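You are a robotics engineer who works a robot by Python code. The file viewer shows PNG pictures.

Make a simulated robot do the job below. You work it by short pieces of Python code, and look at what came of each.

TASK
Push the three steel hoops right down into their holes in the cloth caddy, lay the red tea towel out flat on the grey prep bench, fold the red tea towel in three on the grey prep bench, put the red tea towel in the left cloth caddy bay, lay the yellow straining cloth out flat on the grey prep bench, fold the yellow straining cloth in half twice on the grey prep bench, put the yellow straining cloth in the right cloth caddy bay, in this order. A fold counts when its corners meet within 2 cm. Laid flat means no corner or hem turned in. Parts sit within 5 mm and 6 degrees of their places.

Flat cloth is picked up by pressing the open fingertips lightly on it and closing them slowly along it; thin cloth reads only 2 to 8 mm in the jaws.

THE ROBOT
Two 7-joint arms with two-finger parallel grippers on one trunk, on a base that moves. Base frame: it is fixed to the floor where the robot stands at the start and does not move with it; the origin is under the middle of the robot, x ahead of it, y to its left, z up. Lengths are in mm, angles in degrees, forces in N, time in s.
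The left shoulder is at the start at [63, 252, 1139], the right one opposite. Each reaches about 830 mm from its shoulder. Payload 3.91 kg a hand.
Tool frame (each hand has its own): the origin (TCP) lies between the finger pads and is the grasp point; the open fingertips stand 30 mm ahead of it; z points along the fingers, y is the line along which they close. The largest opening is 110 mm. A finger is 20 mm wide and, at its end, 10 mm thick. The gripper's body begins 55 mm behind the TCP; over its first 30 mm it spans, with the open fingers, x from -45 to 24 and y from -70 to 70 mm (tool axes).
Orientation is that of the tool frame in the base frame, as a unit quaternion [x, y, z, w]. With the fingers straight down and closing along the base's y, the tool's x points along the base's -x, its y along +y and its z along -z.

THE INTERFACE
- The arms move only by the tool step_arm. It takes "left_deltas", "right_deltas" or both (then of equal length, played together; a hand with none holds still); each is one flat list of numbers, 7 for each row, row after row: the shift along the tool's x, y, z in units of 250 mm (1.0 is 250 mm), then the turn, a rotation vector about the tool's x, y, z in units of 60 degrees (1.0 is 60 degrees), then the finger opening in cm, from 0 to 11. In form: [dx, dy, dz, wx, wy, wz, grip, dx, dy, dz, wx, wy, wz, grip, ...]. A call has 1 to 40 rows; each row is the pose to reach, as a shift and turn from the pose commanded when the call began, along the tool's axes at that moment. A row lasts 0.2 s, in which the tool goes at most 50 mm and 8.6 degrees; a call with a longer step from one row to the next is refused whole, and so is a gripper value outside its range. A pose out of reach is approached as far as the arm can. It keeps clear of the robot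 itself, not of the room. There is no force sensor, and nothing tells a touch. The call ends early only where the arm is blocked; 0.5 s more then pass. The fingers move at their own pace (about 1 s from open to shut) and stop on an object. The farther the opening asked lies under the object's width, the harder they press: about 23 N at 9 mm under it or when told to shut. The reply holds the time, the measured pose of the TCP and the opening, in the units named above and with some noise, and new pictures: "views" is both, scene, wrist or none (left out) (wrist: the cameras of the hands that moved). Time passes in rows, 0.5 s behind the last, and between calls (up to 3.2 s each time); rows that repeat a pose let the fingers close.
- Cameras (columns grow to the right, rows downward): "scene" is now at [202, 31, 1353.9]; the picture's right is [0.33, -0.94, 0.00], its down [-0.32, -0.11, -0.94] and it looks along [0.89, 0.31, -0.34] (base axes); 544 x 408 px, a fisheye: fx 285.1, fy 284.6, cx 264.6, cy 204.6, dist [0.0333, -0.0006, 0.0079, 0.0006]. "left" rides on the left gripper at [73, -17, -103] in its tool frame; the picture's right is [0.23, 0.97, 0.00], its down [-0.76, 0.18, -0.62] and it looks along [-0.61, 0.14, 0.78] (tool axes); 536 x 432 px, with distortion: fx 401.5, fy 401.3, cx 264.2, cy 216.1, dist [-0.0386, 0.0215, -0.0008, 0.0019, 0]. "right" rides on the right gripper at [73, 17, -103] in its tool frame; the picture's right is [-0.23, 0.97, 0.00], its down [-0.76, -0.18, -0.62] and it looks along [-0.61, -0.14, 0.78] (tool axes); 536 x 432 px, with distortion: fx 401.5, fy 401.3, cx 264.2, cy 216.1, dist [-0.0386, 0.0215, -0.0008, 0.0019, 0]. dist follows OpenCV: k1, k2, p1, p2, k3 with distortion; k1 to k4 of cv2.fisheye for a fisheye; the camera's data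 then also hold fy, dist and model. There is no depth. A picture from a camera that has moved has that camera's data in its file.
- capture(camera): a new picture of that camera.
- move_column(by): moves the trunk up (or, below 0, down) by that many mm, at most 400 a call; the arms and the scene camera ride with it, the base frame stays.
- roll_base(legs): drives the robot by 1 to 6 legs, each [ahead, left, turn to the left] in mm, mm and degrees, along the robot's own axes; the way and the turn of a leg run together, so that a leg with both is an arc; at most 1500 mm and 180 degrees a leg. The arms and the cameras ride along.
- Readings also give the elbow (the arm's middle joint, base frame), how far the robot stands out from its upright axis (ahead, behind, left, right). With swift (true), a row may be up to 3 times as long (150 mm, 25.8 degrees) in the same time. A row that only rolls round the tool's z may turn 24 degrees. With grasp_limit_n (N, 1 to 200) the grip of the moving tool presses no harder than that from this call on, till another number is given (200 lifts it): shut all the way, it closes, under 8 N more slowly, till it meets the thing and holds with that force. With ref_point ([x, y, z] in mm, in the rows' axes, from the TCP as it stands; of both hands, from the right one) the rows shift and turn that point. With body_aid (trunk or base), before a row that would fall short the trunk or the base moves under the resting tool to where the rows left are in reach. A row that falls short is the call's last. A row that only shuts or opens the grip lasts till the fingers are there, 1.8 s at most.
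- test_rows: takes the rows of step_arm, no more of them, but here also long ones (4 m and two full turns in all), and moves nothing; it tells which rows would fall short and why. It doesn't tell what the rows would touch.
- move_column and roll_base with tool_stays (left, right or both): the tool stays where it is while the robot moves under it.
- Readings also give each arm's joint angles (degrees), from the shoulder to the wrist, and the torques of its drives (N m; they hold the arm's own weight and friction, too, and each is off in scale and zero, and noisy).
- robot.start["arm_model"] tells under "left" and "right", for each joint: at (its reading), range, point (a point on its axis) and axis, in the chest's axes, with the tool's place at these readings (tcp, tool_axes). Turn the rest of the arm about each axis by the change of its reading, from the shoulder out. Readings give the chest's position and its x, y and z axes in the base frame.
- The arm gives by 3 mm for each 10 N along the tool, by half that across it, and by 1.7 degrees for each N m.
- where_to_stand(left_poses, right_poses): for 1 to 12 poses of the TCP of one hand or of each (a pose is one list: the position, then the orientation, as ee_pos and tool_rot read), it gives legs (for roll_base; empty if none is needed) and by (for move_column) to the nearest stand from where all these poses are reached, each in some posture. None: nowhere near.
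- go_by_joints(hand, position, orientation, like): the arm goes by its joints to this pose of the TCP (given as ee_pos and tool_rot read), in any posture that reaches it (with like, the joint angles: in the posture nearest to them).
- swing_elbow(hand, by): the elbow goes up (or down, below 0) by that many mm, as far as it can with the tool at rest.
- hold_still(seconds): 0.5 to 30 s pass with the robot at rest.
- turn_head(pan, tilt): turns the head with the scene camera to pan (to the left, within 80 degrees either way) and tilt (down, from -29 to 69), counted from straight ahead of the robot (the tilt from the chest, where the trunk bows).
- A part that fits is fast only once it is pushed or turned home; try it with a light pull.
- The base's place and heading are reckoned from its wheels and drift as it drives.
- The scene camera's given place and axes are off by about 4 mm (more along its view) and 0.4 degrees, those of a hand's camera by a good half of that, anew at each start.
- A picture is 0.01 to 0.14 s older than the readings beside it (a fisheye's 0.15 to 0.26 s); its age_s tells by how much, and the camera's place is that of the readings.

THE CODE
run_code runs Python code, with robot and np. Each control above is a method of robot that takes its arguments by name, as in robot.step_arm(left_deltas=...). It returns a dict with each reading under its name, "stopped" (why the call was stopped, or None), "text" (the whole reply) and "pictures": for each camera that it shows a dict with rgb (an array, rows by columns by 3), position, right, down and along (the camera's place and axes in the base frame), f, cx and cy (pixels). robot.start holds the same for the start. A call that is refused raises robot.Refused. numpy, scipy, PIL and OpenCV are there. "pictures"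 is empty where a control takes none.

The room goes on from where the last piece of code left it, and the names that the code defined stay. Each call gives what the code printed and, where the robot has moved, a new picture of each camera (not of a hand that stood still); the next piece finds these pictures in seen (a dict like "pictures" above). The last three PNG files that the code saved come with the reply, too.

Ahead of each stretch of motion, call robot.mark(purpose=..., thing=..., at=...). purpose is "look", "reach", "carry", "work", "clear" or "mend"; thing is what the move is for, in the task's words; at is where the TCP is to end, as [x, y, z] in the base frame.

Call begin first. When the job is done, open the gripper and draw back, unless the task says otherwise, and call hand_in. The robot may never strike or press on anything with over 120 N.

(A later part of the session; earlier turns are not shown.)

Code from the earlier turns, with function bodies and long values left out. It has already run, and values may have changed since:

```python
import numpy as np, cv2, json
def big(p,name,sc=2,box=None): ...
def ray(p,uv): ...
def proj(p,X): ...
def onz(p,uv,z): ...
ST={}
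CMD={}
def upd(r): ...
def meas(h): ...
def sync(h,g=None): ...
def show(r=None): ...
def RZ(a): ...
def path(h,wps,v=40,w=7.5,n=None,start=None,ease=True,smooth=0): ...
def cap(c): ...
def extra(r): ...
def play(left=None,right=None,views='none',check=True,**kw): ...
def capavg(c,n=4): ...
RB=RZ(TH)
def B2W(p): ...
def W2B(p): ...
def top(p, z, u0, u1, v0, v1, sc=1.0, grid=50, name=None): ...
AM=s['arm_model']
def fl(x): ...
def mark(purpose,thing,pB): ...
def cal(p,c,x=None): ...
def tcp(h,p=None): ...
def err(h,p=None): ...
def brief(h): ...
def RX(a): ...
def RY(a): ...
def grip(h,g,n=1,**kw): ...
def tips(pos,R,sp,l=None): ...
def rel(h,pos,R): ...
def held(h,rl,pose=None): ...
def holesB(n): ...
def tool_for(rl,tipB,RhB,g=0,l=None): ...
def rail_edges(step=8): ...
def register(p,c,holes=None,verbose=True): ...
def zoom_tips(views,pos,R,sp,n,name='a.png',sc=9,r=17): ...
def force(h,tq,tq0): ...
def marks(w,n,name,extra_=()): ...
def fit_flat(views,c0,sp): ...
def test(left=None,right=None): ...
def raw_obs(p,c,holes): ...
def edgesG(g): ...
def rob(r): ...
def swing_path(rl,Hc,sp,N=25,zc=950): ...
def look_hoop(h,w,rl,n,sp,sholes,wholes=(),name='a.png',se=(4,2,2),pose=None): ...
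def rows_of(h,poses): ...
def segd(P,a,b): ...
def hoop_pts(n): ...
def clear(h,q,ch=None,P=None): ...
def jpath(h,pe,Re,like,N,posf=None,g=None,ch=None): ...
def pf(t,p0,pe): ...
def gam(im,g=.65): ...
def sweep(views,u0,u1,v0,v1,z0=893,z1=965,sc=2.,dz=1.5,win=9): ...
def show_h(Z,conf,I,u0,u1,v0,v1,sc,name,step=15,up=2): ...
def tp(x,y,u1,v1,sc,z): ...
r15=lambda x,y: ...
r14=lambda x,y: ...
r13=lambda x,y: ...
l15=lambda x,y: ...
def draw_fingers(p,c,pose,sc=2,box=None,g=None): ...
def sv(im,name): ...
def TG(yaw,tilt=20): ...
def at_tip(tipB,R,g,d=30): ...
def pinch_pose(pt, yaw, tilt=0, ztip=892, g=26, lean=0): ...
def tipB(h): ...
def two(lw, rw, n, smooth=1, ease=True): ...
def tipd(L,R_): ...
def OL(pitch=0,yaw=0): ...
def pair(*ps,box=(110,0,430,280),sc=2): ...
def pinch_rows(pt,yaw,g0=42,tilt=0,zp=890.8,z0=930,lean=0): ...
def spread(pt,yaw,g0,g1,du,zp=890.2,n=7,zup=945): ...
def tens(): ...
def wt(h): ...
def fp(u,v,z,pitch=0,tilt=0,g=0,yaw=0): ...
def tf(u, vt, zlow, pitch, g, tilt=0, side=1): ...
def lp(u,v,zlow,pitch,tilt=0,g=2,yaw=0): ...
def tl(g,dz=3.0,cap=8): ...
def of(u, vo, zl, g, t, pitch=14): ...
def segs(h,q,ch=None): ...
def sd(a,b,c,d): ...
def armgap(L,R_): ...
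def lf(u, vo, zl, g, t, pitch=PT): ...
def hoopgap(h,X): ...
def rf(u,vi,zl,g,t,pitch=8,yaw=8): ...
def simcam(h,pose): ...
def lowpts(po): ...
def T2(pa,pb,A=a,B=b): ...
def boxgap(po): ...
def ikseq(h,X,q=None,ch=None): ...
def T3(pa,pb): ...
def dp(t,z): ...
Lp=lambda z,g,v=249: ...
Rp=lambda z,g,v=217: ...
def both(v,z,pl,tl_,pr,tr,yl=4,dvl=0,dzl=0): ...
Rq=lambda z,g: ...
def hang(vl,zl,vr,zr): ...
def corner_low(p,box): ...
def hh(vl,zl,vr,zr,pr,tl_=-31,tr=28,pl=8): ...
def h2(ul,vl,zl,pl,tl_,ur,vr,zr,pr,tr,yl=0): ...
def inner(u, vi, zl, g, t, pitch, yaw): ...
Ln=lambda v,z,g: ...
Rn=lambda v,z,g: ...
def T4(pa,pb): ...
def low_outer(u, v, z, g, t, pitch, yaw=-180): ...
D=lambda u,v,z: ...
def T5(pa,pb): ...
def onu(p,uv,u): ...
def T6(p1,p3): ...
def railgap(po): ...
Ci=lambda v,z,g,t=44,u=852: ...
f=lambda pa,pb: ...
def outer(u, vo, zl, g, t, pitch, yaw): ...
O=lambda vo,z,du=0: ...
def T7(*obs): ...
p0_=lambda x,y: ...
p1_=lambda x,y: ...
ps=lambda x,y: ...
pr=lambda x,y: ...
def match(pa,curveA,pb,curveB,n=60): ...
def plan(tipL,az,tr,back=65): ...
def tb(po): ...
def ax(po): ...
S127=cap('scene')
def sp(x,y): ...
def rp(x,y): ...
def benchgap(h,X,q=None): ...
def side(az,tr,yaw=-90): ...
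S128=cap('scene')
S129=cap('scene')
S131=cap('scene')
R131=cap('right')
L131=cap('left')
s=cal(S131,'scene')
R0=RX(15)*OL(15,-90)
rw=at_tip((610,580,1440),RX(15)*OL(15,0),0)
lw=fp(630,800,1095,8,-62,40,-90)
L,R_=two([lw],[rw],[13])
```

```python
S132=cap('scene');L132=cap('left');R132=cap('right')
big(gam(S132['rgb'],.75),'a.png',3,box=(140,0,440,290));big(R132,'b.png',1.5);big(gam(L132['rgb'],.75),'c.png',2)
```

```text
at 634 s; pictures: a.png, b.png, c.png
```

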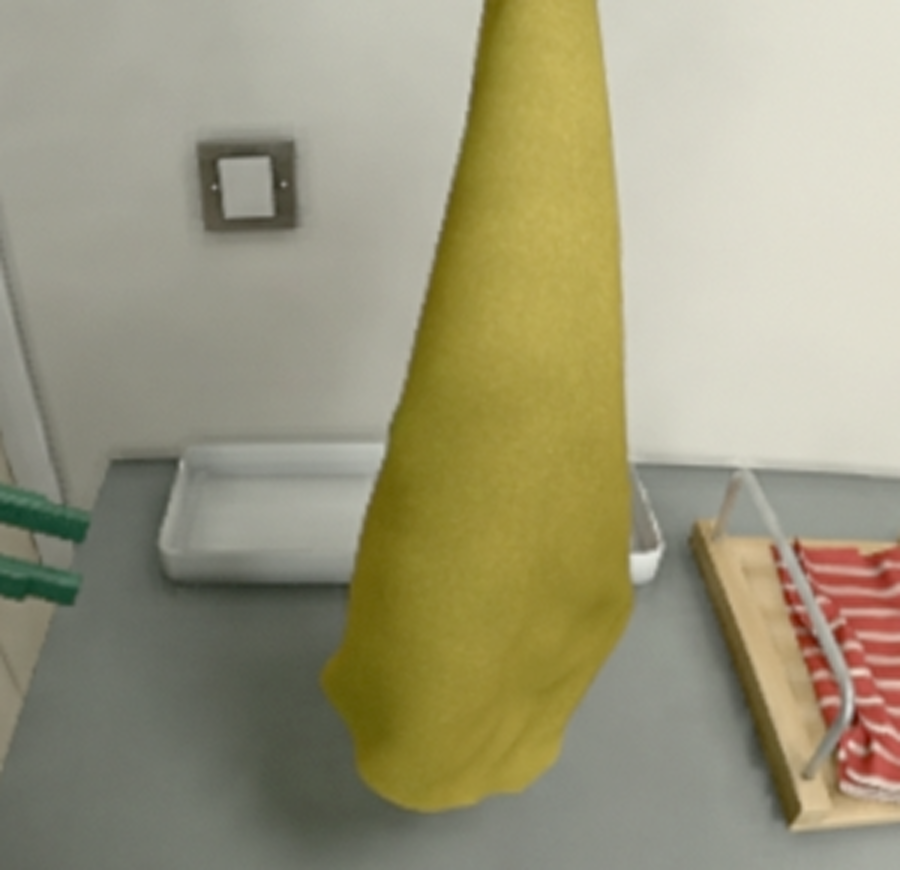

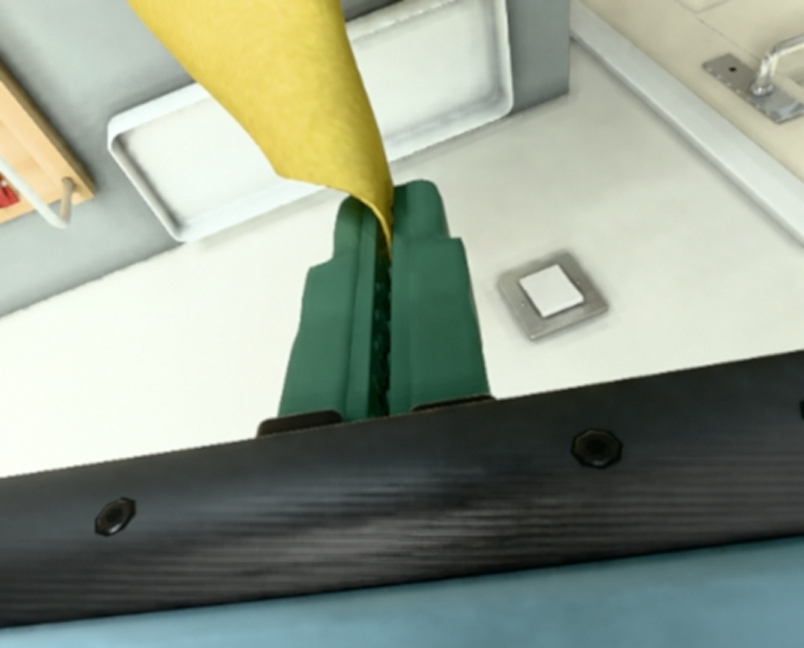

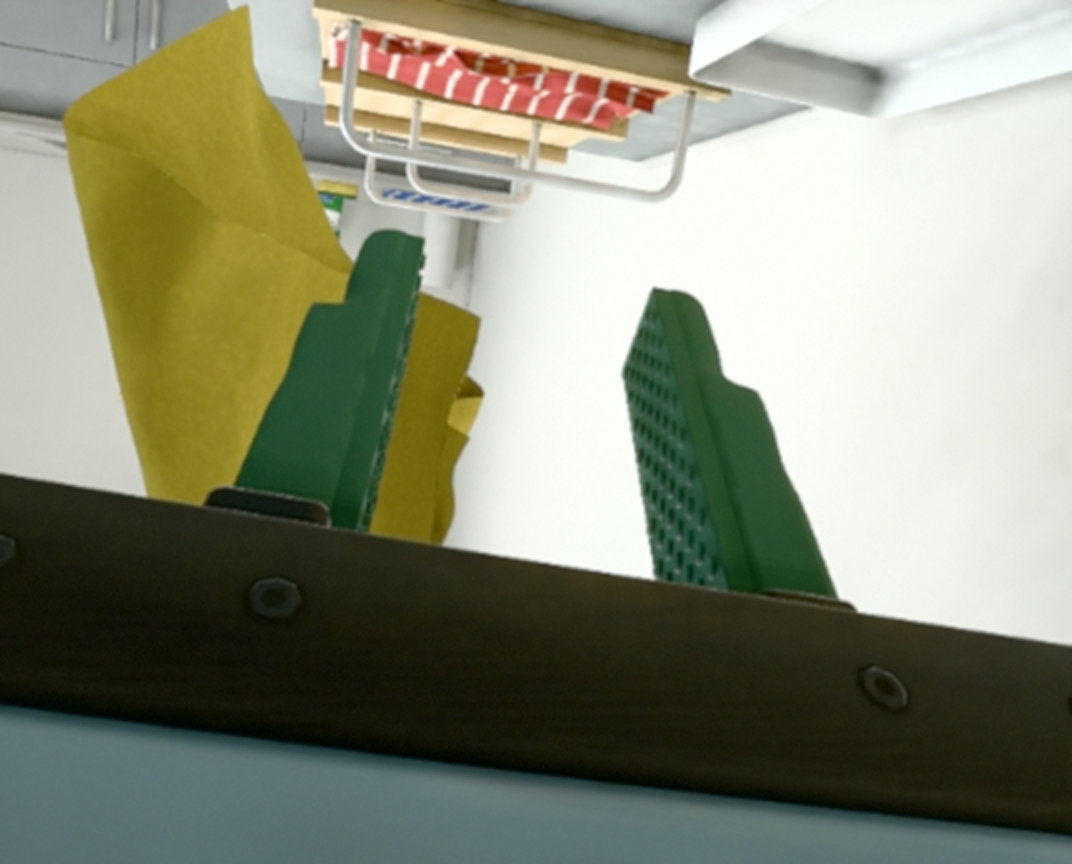

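```python
show()
S132=cap('scene');L132=cap('left')
big(gam(S132['rgb'],.75),'a.png',3,box=(140,0,440,290));sv(cv2.resize(gam(L132['rgb'],.7)[0:300,0:320],None,fx=3,fy=3,interpolation=cv2.INTER_CUBIC),'c.png')
l=cal(L132,'left');s=cal(S132,'scene')
for q in[(123,3),(240,159),(241,197),(33,60)]:
    d=ray(l,q);print(q)
    for v in(660,630,600,570,540):
        o=W2B(l['position']);dB=RB.inv().apply(d);X=o+dB*(v-o[1])/dB[1];print('   ',X.round(),((proj(s,B2W(X))-[140,0])*3).round())
```

```text
left [ 371.   965.6 1112.9] z [0.377, -0.802, -0.463] y [0.918, 0.392, 0.068] gap 40.4 err [-2.84 -1.12  3.95] rerr 0.2
   q [61.3, 58.7, -50.6, 102.7, 121.3, -57.6, -59.9] tq [21.53, 7.2, 7.64, 1.7, 0.86, 0.7, 0.13] elb [3.2, 1193.6, 1158.2]
right [ 419.2  717.5 1470.1] z [0.181, 0.308, -0.934] y [-0.274, 0.928, 0.253] gap 1.8 err [-1.9   1.18  2.11] rerr 0.5
   q [136.6, 15.2, -76.3, 66.5, -68.2, 103.9, -116.5] tq [17.15, 1.46, 5.38, -2.45, -0.06, -0.29, 0.06] elb [318.4, 416.6, 1462.5]
t 633.3 stopped None base [-15.7, 645.4, 16.2] chest [-27.6, 641.2, 1259.6] trunk [-508.0, 6.0] out [509.0, 280.0, 603.0, 387.0]
(123, 3)
    [ 554.  660. 1022.] [316. 740.]
    [ 551.  630. 1014.] [367. 753.]
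    [ 547.  600. 1006.] [418. 766.]
    [543. 570. 998.] [467. 778.]
    [539. 540. 991.] [516. 789.]
(240, 159)
    [ 643.  660. 1111.] [316. 523.]
    [ 648.  630. 1113.] [368. 516.]
    [ 654.  600. 1114.] [419. 508.]
    [ 659.  570. 1116.] [470. 501.]
    [ 664.  540. 1117.] [519. 494.]
(241, 197)
    [ 647.  660. 1139.] [314. 481.]
    [ 653.  630. 1143.] [368. 468.]
    [ 659.  600. 1148.] [421. 456.]
    [ 665.  570. 1152.] [474. 445.]
    [ 671.  540. 1156.] [526. 434.]
(33, 60)
    [ 503.  660. 1065.] [307. 772.]
    [ 494.  630. 1062.] [366. 791.]
    [ 485.  600. 1059.] [426. 809.]
    [ 476.  570. 1056.] [486. 827.]
    [ 467.  540. 1053.] [546. 845.]
at 634 s; pictures: a.png, c.png
```

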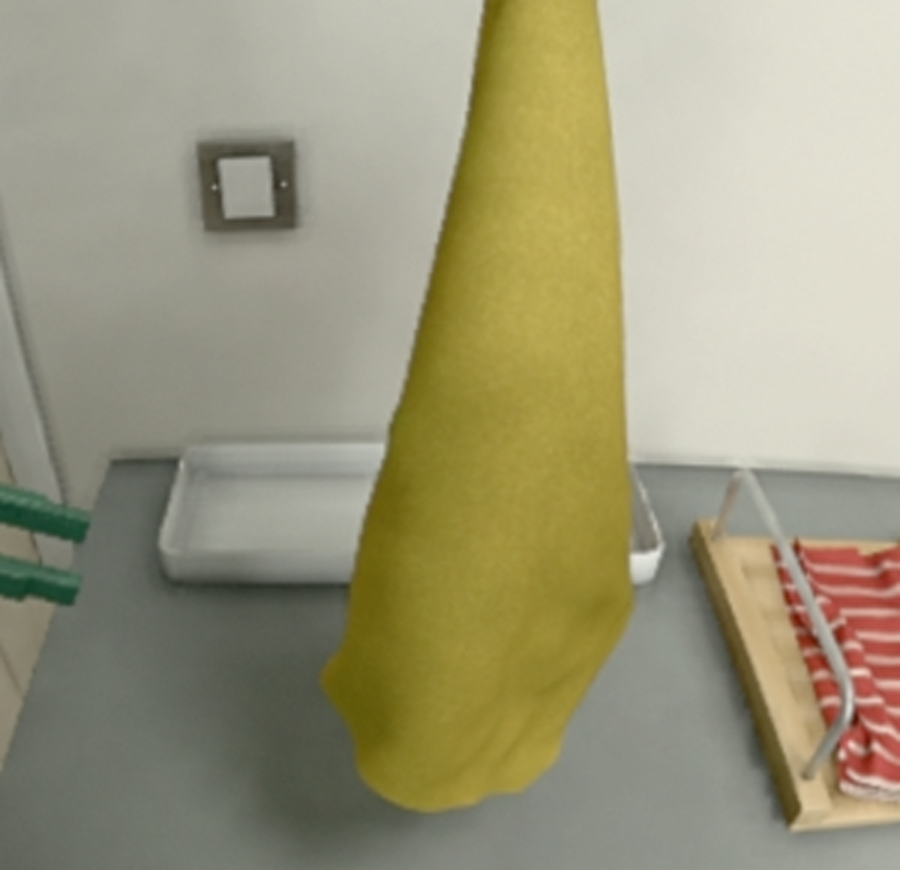

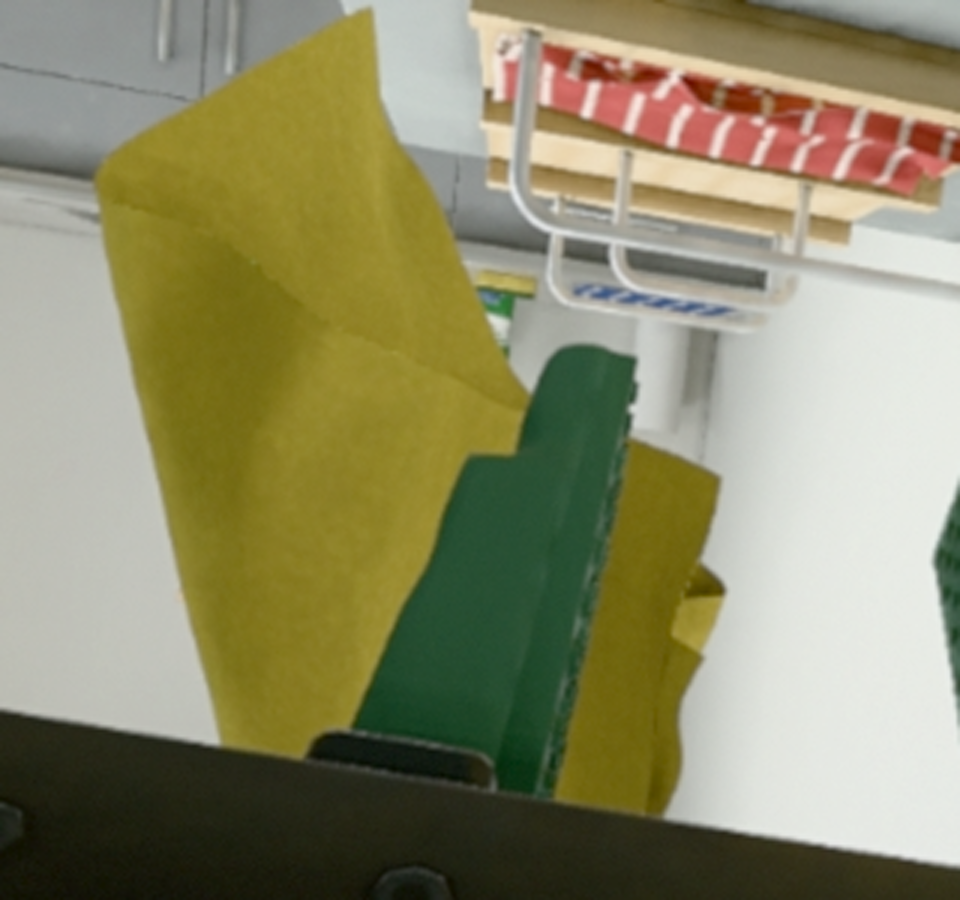

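```python
S0=cal(S129,'scene')
top(S0,930,780,1040,330,880,sc=2,name='a.png')
top(cal(S131,'scene'),892,440,1060,280,960,sc=1.5,name='b.png')
top(cal(L132,'left'),930,760,1040,300,700,sc=2,name='c.png')
```

```text
at 634 s; pictures: a.png, b.png, c.png
```

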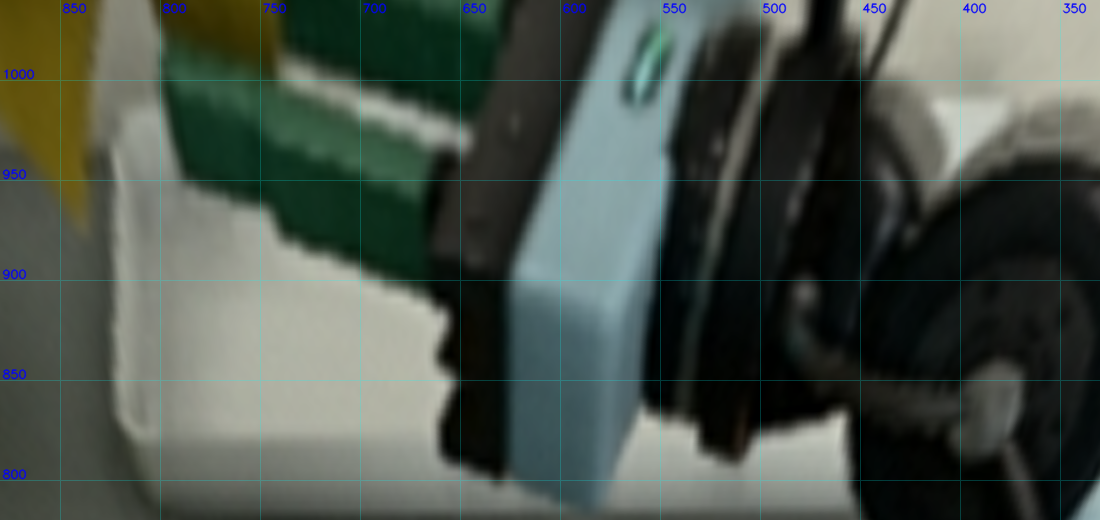

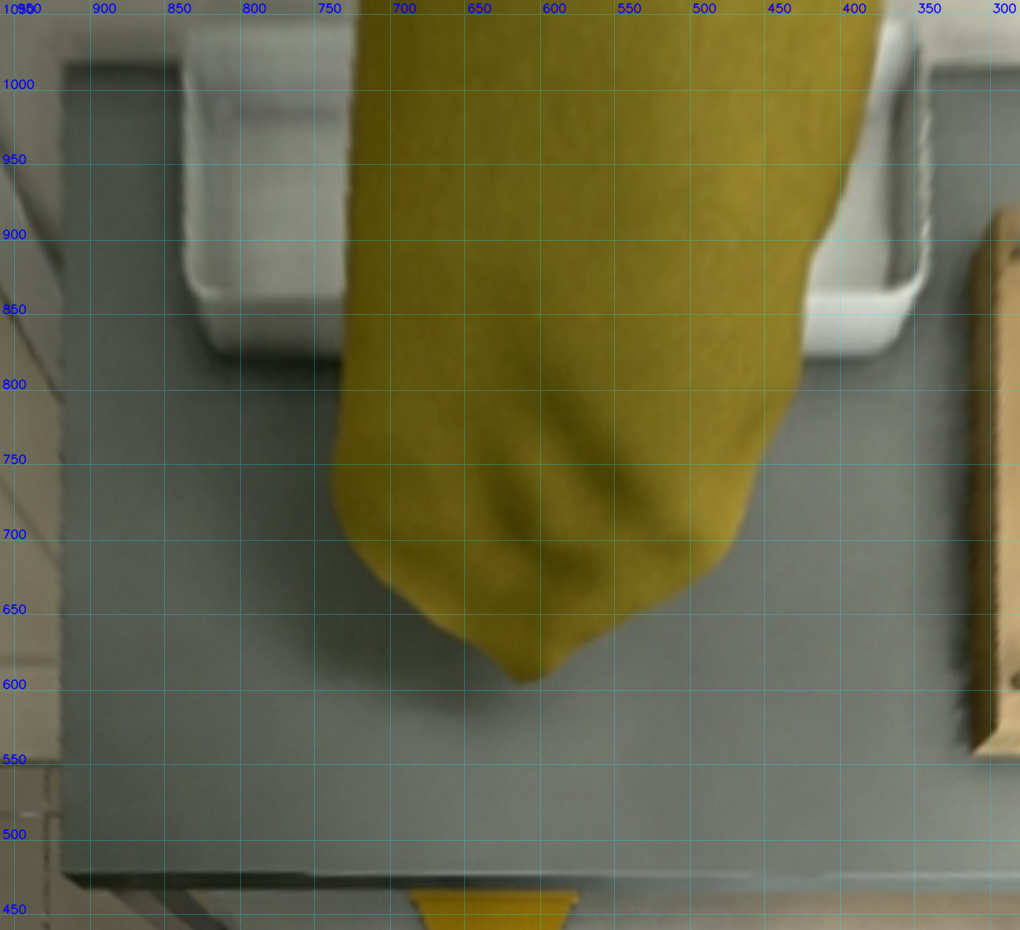

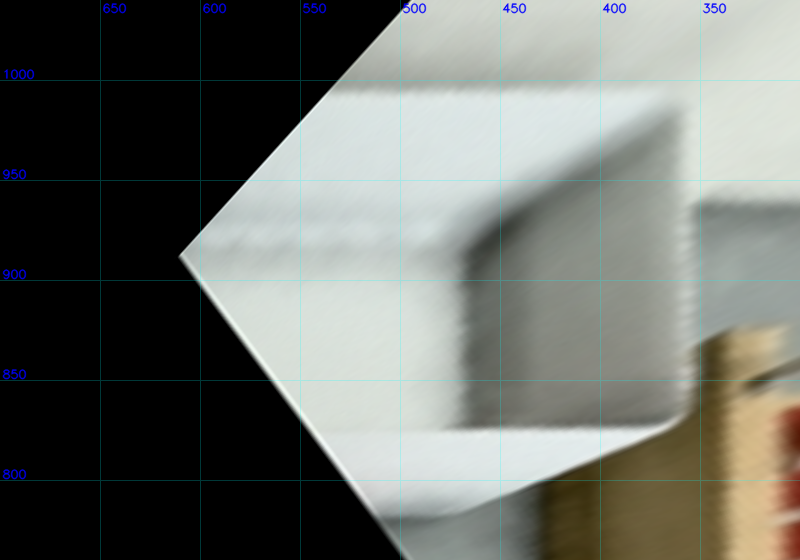

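```python
print(S127['along'],S128['along'],[k for k in ST if 'chest' in k],[ST[k] for k in ST if 'chest' in k])
for v,t in((600,-20),(660,-20),(700,-15)):
    po=fp(822,v,908,0,t,26,-90)
    print(v,test([po],None)[:400])
    print(robot.where_to_stand(left_poses=[fl(po[0])+fl(po[1].as_quat())],right_poses=[fl(CMD['right'][0])+fl(CMD['right'][1].as_quat())])['text'][:300])
```

```text
[ 0.67  0.19 -0.72] [ 0.67  0.19 -0.72] ['chest position', 'chest axes'] [[-27.6, 641.2, 1259.6], [[0.9508, 0.2742, -0.1444], [-0.2771, 0.9609, 0.0001], [0.1388, 0.04, 0.9895]]]
600 left hand would fall short: row 1 (row 1: the arm is stretched; short by 56.0 mm and 7.0 degrees; the last pose is in reach with the trunk moved by -100.0 mm; with body_aid the robot looks for a place from which the rows are in reach)
legs: None
by: None
660 left hand would fall short: row 1 (row 1: the arm is stretched; short by 38.0 mm and 6.0 degrees; the last pose is in reach with the trunk moved by -50.0 mm; with body_aid the robot looks for a place from which the rows are in reach)
legs: None
by: None
700 left hand would fall short: row 1 (row 1: the arm is stretched; short by 33.0 mm and 5.0 degrees; the last pose is in reach with the trunk moved by -50.0 mm; with body_aid the robot looks for a place from which the rows are in reach)
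legs: None
by: None
at 634 s; pictures: scene
```

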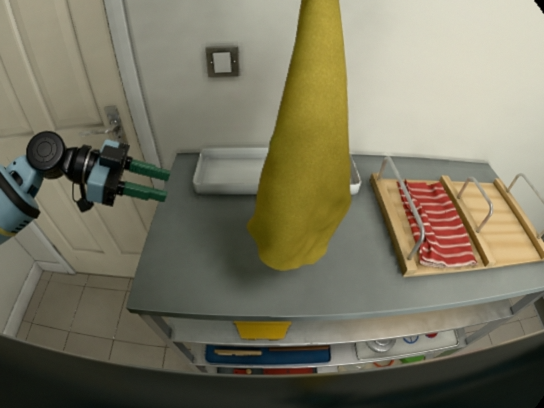

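```python
mark('reach','tray',(822,640,908))
r=upd(robot.move_column(by=-75));print(extra(r))
sync('left');sync('right');CMD['right'][2]=0;CMD['left'][2]=40
print(tipB('left').round(),tipB('right').round(),ST['right_joint angles'])
def TL(th): return RZ(th)*RX(-20)*OL(0,-90)
A=path('left',[at_tip((770,720,1010),RX(-35)*OL(4,-90),32),at_tip((822,652,965),TL(0),28),at_tip((822,640,930),TL(0),28)],v=40,smooth=1)
print(test(A,None),min(armgap(A,[tuple(CMD['right'])])))
M=path('left',[at_tip((822,640,908),TL(0),0),at_tip((735,670,909),TL(20),0),at_tip((672,715,909),TL(52),0),at_tip((700,770,909),TL(90),0)],start=A[-1],v=25,w=6,smooth=1)
print(test(A+M,None),min(armgap(M,[tuple(CMD['right'])])),len(A),len(M))
```

```text
[]
[ 628.  801. 1026.] [ 608.  580. 1369.] [144.0, 14.2, -57.7, 75.2, -76.6, 114.6, -105.1]
every row is in reach (268, 0)
every row is in reach (262, 0) 9 18
at 637 s; pictures: scene, right, left
```

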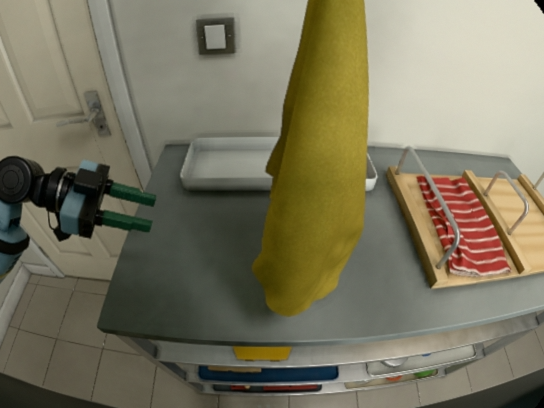

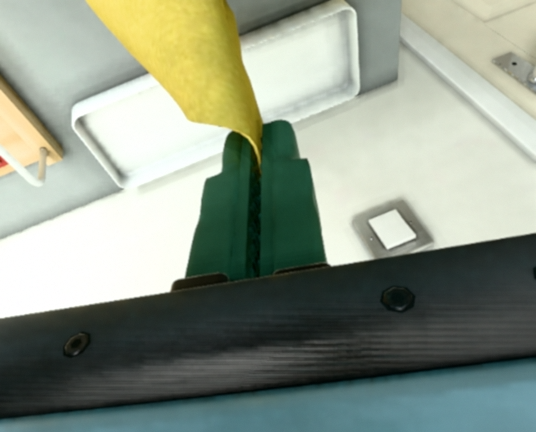

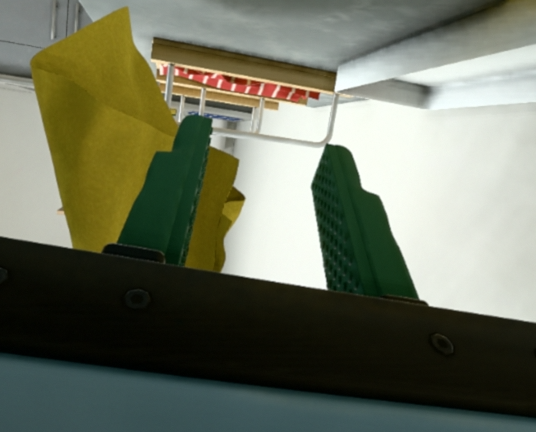

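```python
S133=cap('scene');L133=cap('left');R133=cap('right')
big(gam(S133['rgb'],.7),'a.png',4,box=(220,60,400,330));sv(cv2.resize(gam(L133['rgb'],.7)[0:300,0:320],None,fx=3,fy=3,interpolation=cv2.INTER_CUBIC),'c.png')
```

```text
at 641 s; pictures: a.png, c.png
```

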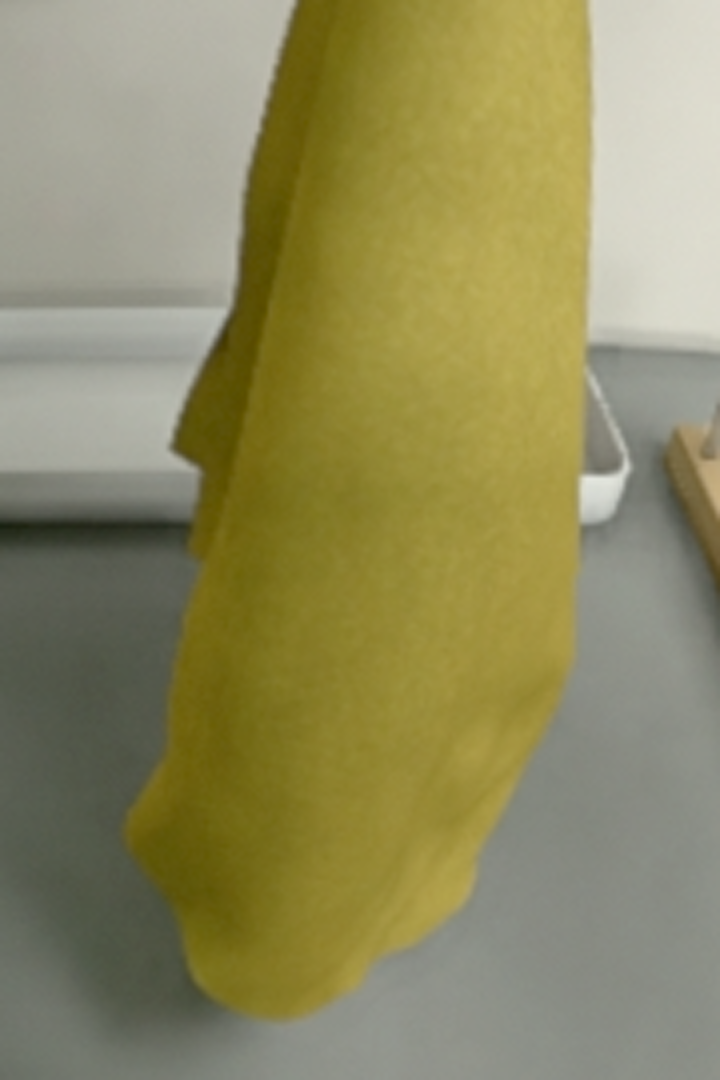

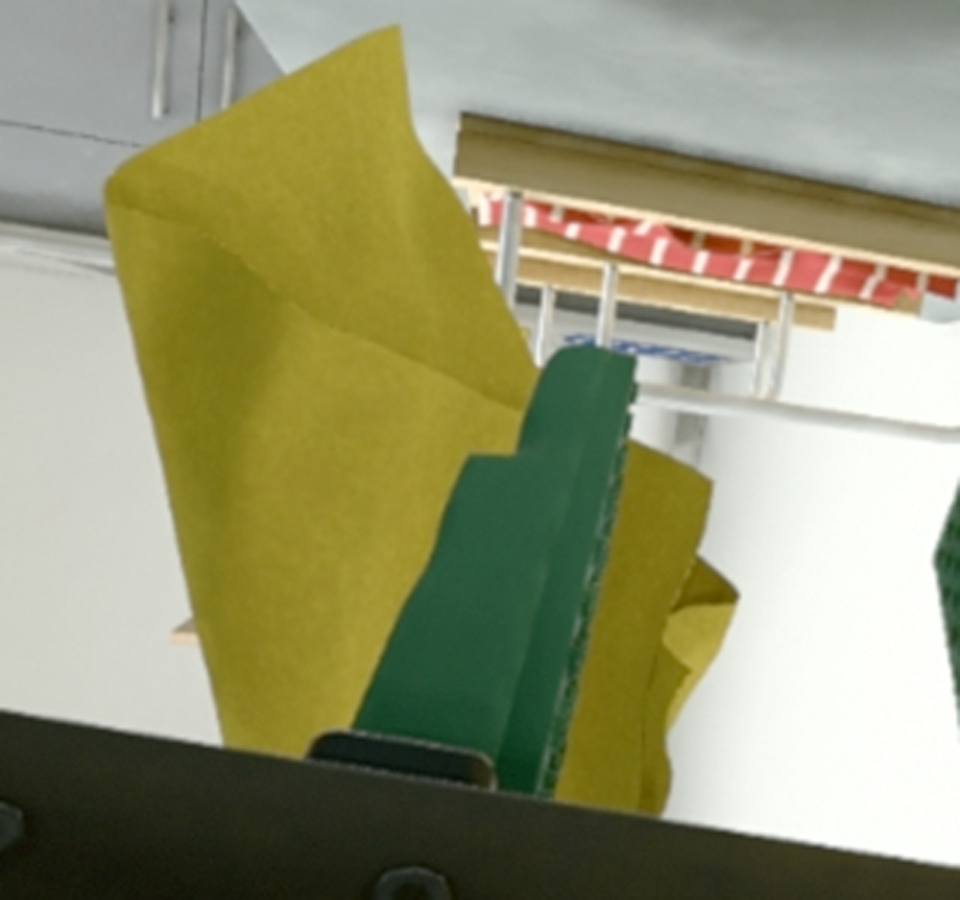

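```python
s=cal(S133,'scene');l=cal(L133,'left')
def P(x,y,sc,o=(0,0)): return (o[0]+(x+.5)/sc-.5,o[1]+(y+.5)/sc-.5)
sA=P(171,447,4,(220,60));sB=P(190,555,4,(220,60));sC=P(125,835,4,(220,60));sD=P(470,900,4,(220,60));sE=P(280,1022,4,(220,60))
for nm,a in(('A',sA),('B',sB)):
    for q in[(712,483),(738,598),(664,640),(685,668)]:
        print(nm,q,T7((s,a),(l,P(*q,3))))
print('bottom',T7((s,sD),(l,P(400,24,3))),T7((s,P(420,945,4,(220,60))),(l,P(400,24,3))))
print('bump',T7((s,sC),(l,P(300,305,3))),T7((s,sC),(l,P(400,355,3))))
print('near',T7((s,sE),(l,P(105,190,3))))
p,R=meas('right');print(W2B(p+R.apply([-14.5,0,11])))
```

```text
A (712, 483) ([661.0, 627.0, 1054.0], [[2.0, 13.5], [13.4, 21.2]])
A (738, 598) ([662.0, 629.0, 1072.0], [[0.9, 3.5], [3.5, 5.4]])
A (664, 640) ([643.0, 629.0, 1087.0], [[1.0, 4.2], [4.0, 6.1]])
A (685, 668) ([647.0, 630.0, 1090.0], [[0.2, 0.8], [0.8, 1.2]])
B (712, 483) ([648.0, 623.0, 1038.0], [[-0.0, -0.1], [-0.1, -0.1]])
B (738, 598) ([648.0, 627.0, 1058.0], [[-2.4, -9.7], [-11.1, -14.0]])
B (664, 640) ([630.0, 626.0, 1073.0], [[-2.2, -9.1], [-9.8, -12.3]])
B (685, 668) ([633.0, 628.0, 1076.0], [[-3.3, -12.4], [-13.5, -16.8]])
bottom ([554.0, 507.0, 914.0], [[-1.3, 6.3], [9.1, 8.4]]) ([547.0, 527.0, 913.0], [[0.0, -0.2], [-0.3, -0.2]])
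bump ([543.0, 645.0, 1009.0], [[-0.1, 0.4], [0.7, 0.5]]) ([556.0, 644.0, 1011.0], [[0.7, -8.3], [-13.7, -10.4]])
near ([485.0, 594.0, 985.0], [[-0.1, 0.2], [0.3, 0.2]])
[ 616.63  574.71 1390.86]
at 641 s; pictures: none, as the robot has not moved
```

```python
A=path('left',[at_tip((770,720,1010),RX(-35)*OL(4,-90),30),at_tip((822,655,962),TL(0),30),at_tip((822,646,935),TL(0),30)],v=40,smooth=1)
A+=[at_tip((822,642,920),TL(0),30),at_tip((822,640,909),TL(0),30),at_tip((822,640,909),TL(0),30)]
mark('reach','tray',(822,640,909))
r=play(A,None)
L134=cap('left');big(L134,'c.png',1.5)
print(W2B(meas('left')[0]+meas('left')[1].apply([0,0,30])))
```

```text
[822.82 639.9  907.8 ]
at 644 s; pictures: scene, left, c.png
```

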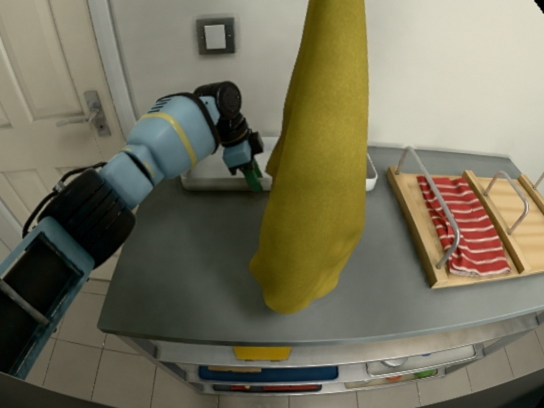

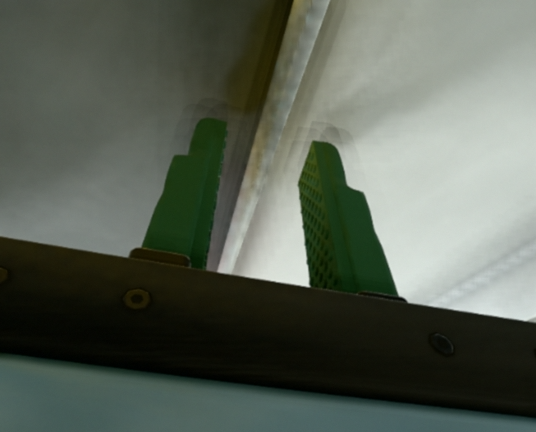

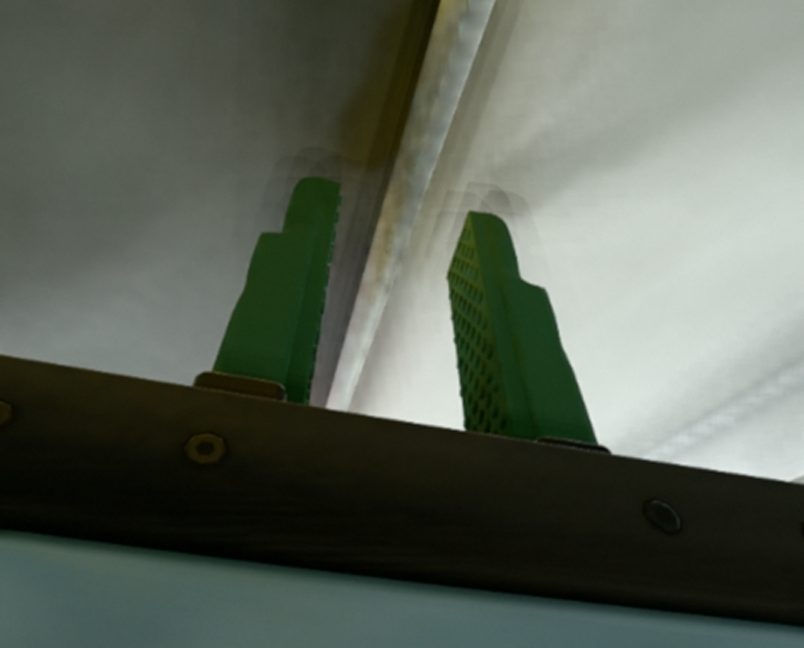

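```python
g0=at_tip((822,640,909),TL(0),0)
M=[(g0[0],g0[1],12),g0,g0]+path('left',[at_tip((738,668,909.5),TL(19),0),at_tip((672,715,909.5),TL(52),0),at_tip((700,770,909),TL(90),0)],start=g0,v=25,w=6,smooth=1)
mark('carry','tray',(700,770,909))
r=play(M,None)
print(ST['left_finger_gap'])
S135=cap('scene');top(cal(S135,'scene'),930,440,1060,280,1000,sc=1.3,name='a.png')
```

```text
3.0
at 649 s; pictures: scene, left, a.png
```

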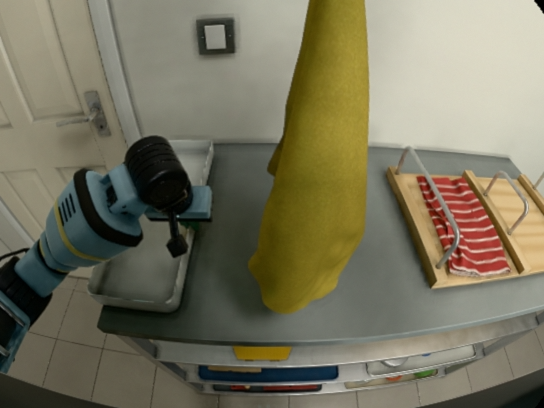

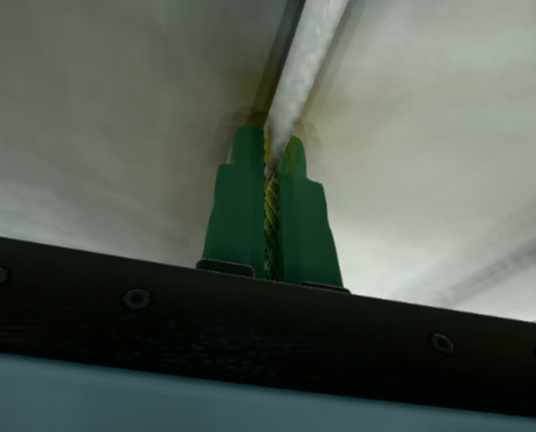

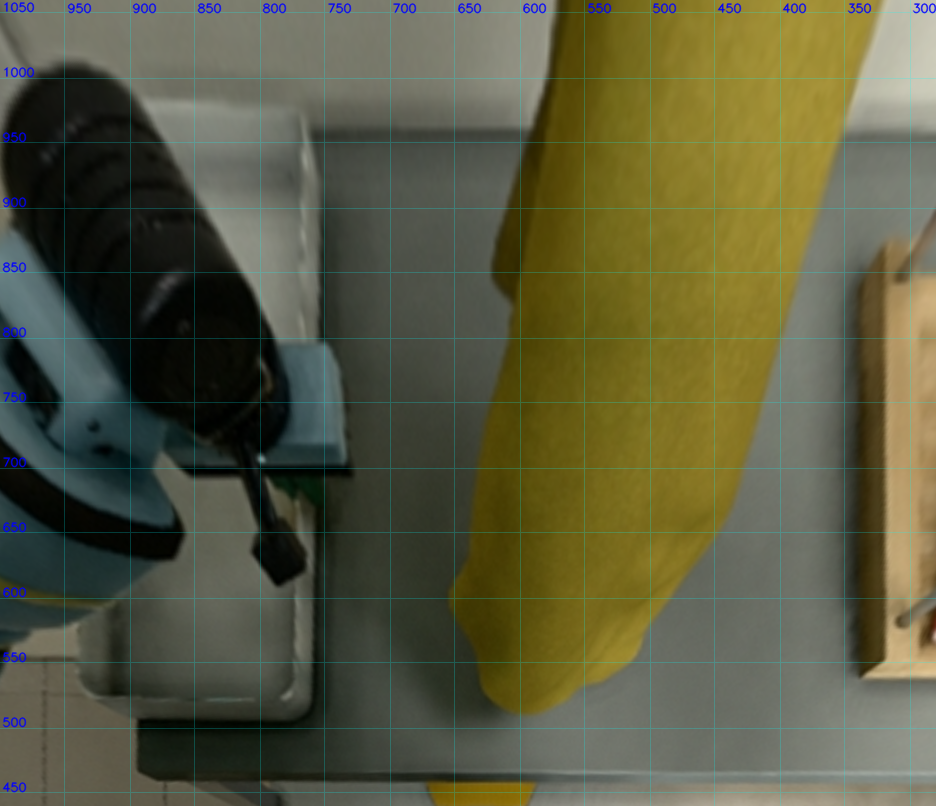

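```python
def sideL(az,down=15): # left hand, camera below; comes from azimuth az (from +u toward +v)
    return RZ(az-90)*RX(-(90-down))*OL(0,-90)
for tipR,pt,tl,yw in(((620,560,1385),24,20,50),((620,560,1385),24,20,58),((620,580,1390),24,25,62),((640,560,1380),28,25,60)):
    rw=at_tip(tipR,RX(tl)*OL(pt,yw),0)
    xx=(RX(tl)*OL(pt,yw)).apply([1,0,0]);phi=(np.degrees(np.arctan2(xx[1],xx[0]))-176)%360
    cB=np.array(tipR)+RZ(phi).apply([40,43,-331]);az=-12+phi+15
    Rl=sideL(az);z=Rl.apply([0,0,1])
    pre=at_tip(cB+[0,0,8]-75*z,Rl,36);gr=at_tip(cB+[0,0,8]+20*z,Rl,30)
    up=at_tip((700,775,960),TL(90),26)
    L=[at_tip((700,770,909),TL(90),26)]*2+path('left',[up,pre],start=at_tip((700,770,909),TL(90),26),smooth=1)
    R_=path('right',[rw],n=len(L))
    print(tipR,yw,'phi',round(phi),cB.round(),len(L),test(L+path('left',[gr],start=L[-1]),R_)[:330],min(armgap(L,R_)),ikseq('right',R_)[0].round(),ikseq('left',L)[0].round())
```

```text
(620, 560, 1385) 50 phi 51 [ 612.  618. 1054.] 22 every row is in reach (238, 0) [ 142.   19.  -54.   82.  -83.  111. -154.] [  81.   13.  -28.   67.  116. -109.  -67.]
(620, 560, 1385) 58 phi 60 [ 603.  616. 1054.] 21 every row is in reach (238, 0) [ 142.   19.  -54.   82.  -83.  111. -162.] [ 74.  19. -26.  83. 116. -99. -59.]
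(620, 580, 1390) 62 phi 63 [ 600.  635. 1059.] 21 every row is in reach (237, 0) [ 141.   18.  -52.   82.  -84.  108. -163.] [ 72.  23. -24.  88. 117. -97. -56.]
(640, 560, 1380) 60 phi 61 [ 622.  616. 1049.] 21 every row is in reach (237, 0) [ 139.   22.  -53.   86.  -87.  105. -163.] [ 75.  18. -26.  79. 115. -99. -61.]
at 649 s; pictures: scene
```

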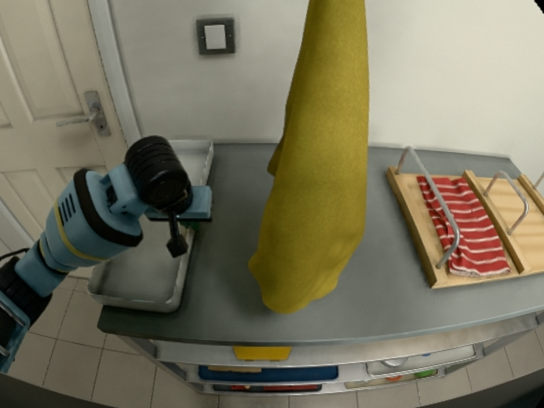

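```python
tipR=(620,570,1390);rw=at_tip(tipR,RX(24)*OL(24,60),0);phi=61
cB=np.array(tipR)+RZ(phi).apply([40,43,-331]);az=62
Rl=sideL(az);z=Rl.apply([0,0,1]);pre=at_tip(cB+[0,0,0]-80*z,Rl,40)
o=at_tip((700,770,909),TL(90),26)
L=[o,o]+path('left',[at_tip((700,775,955),TL(90),26),pre],start=o,smooth=1,w=8.2)
R_=path('right',[rw],n=12)
mark('reach','yellow straining cloth corner',tb(pre))
r=play(L,R_)
```

```text
at 654 s; pictures: scene, right, left
```

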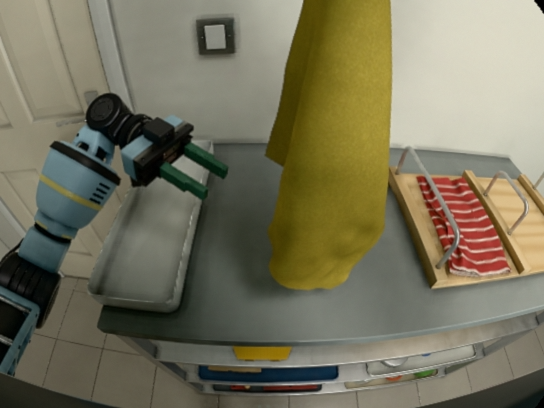

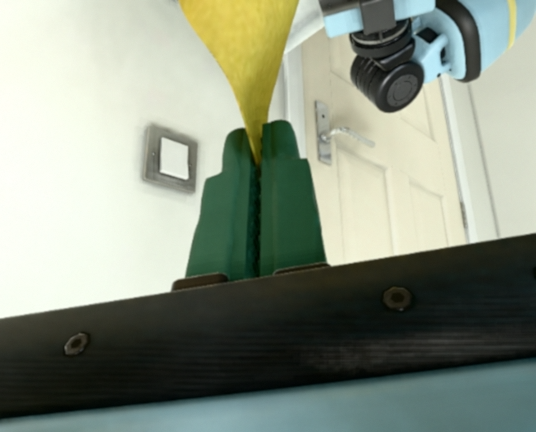

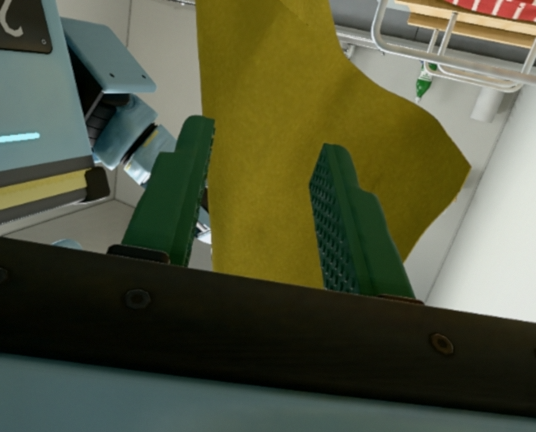

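```python
S136=cap('scene');L136=cap('left')
big(gam(S136['rgb'],.7),'a.png',4,box=(170,60,400,330));big(gam(L136['rgb'],.7),'c.png',2)
```

```text
at 656 s; pictures: a.png, c.png
```

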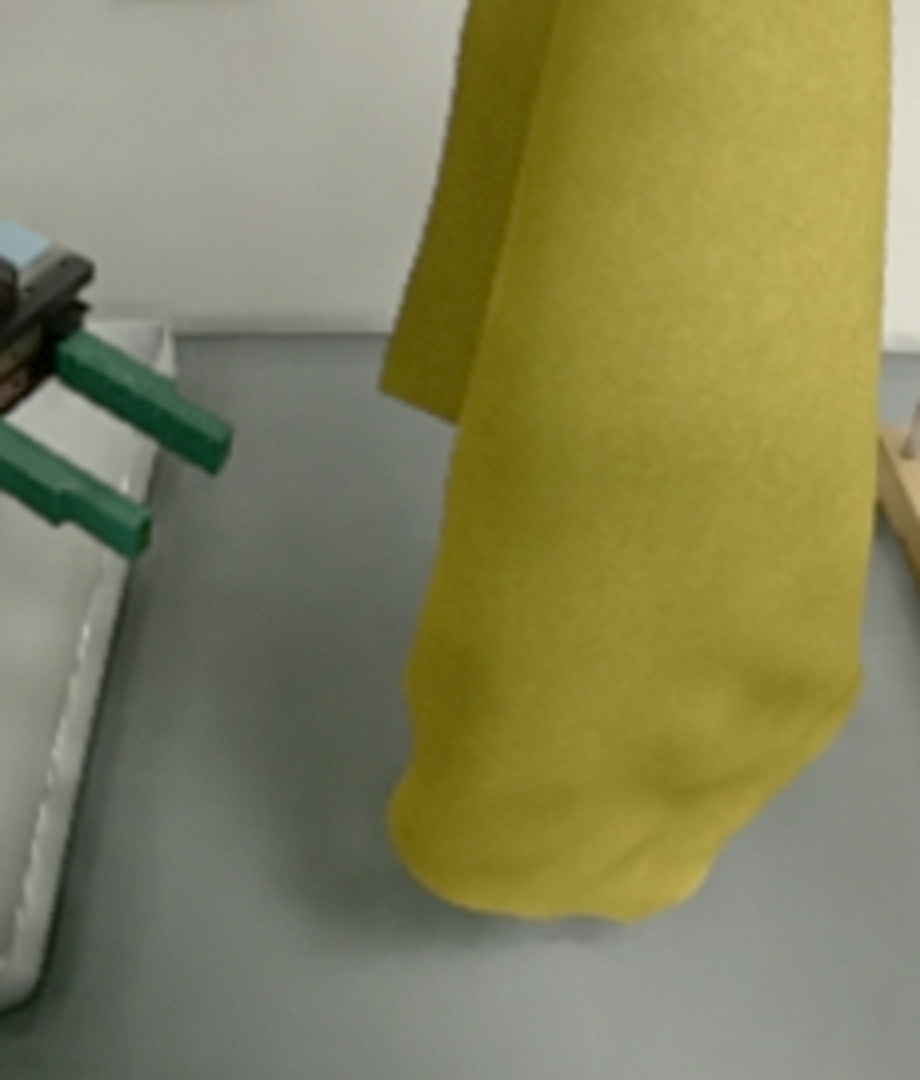

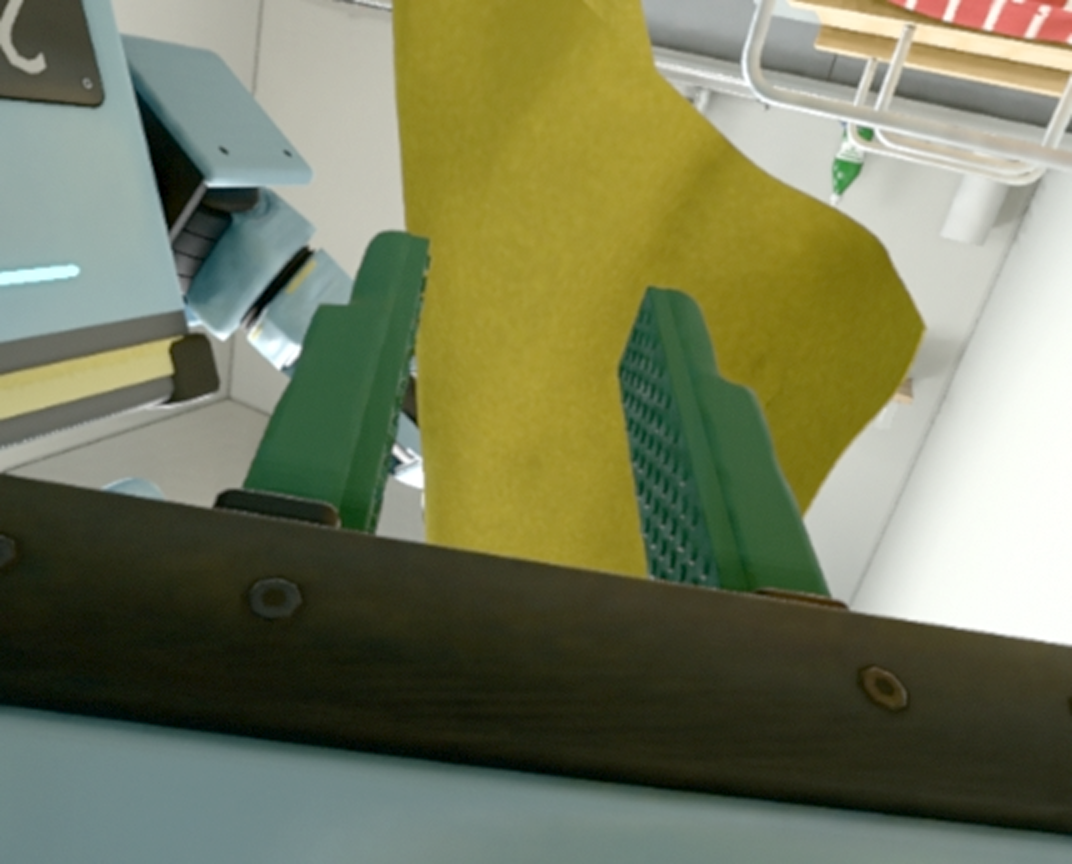

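```python
s=cal(S136,'scene');l=cal(L136,'left')
so=(170,60)
print('corner',T7((s,P(380,387,4,so)),(l,P(925,327,2))))
print('alt',T7((s,P(380,387,4,so)),(l,P(882,243,2))))
print('hem1',match(l,[P(*q,2) for q in[(925,327),(895,390),(850,445),(805,512)]],s,[P(*q,4,so) for q in[(380,387),(405,290),(440,180),(460,60),(468,0)]]))
print('hem b',match(l,[P(*q,2) for q in[(910,295),(882,243),(830,205),(760,168),(700,112),(657,68)]],s,[P(*q,4,so) for q in[(380,387),(420,407),(460,424),(560,470)]]))
print('sil',match(l,[P(*q,2) for q in[(642,0),(657,68),(650,190),(620,270)]],s,[P(*q,4,so) for q in[(560,0),(510,200),(460,424),(435,560),(405,690),(412,760),(390,820)]]))
show()
```

```text
corner ([708.0, 627.0, 1072.0], [[0.0, 0.1], [0.1, 0.3]])
alt ([699.0, 626.0, 1065.0], [[0.3, 7.0], [7.0, 22.5]])
hem1 [([708.0, 627.0, 1072.0], 0.3), ([708.0, 624.0, 1089.0], 0.4), ([703.0, 621.0, 1107.0], 0.1), ([699.0, 616.0, 1130.0], 0.0)]
hem b [([703.0, 613.0, 1067.0], 0.1), ([693.0, 584.0, 1059.0], 0.2), ([676.0, 558.0, 1055.0], 3.2), ([658.0, 562.0, 1057.0], 17.7), ([644.0, 566.0, 1054.0], 35.7), ([634.0, 571.0, 1052.0], 49.9)]
sil [([616.0, 615.0, 1014.0], 0.7), ([624.0, 611.0, 1029.0], 0.5), ([630.0, 607.0, 1059.0], 0.2), ([627.0, 605.0, 1084.0], 0.4)]
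left [ 425.8  872.3 1084.6] z [-0.199, -0.945, -0.26] y [0.978, -0.208, 0.007] gap 39.1 err [-2.26  0.91 -2.87] rerr 0.4
   q [75.8, 23.4, -30.8, 81.9, 121.1, -97.4, -62.7] tq [26.21, 2.07, 4.96, 4.16, 1.21, 0.75, 0.04] elb [185.5, 1087.0, 1005.1]
right [ 429.9  703.8 1413. ] z [0.289, 0.47, -0.834] y [-0.925, 0.361, -0.117] gap 1.8 err [-0.31 -0.94 -2.04] rerr 0.1
   q [145.6, 22.3, -60.4, 82.9, -77.2, 102.6, -162.6] tq [16.24, 0.52, 5.05, -2.37, -0.27, -0.44, -0.03] elb [382.3, 391.7, 1356.8]
t 654.1 stopped None base [-15.7, 645.4, 16.2] chest [16.8, 654.1, 1181.3] trunk [-433.0, 81.0] out [638.0, 280.0, 447.0, 434.0]
at 656 s; pictures: none, as the robot has not moved
```

```python
La=capavg('left',5);Sa=capavg('scene',5)
def enh(im,box,sc):
    g=im[box[1]:box[3],box[0]:box[2]].astype(float);y=g[...,0]*.5+g[...,1]*.5
    m=(g[...,2]<.55*y)
    lo,hi=np.percentile(y[m],[1,99.5]);o=np.clip((y-lo)/(hi-lo),0,1)*255
    return cv2.resize(o.astype(np.uint8),None,fx=sc,fy=sc,interpolation=cv2.INTER_CUBIC)
sv(enh(La['rgb'],(180,0,480,300),3),'a.png');sv(enh(Sa['rgb'],(240,0,410,300),3),'b.png')
```

```text
at 656 s; pictures: a.png, b.png
```

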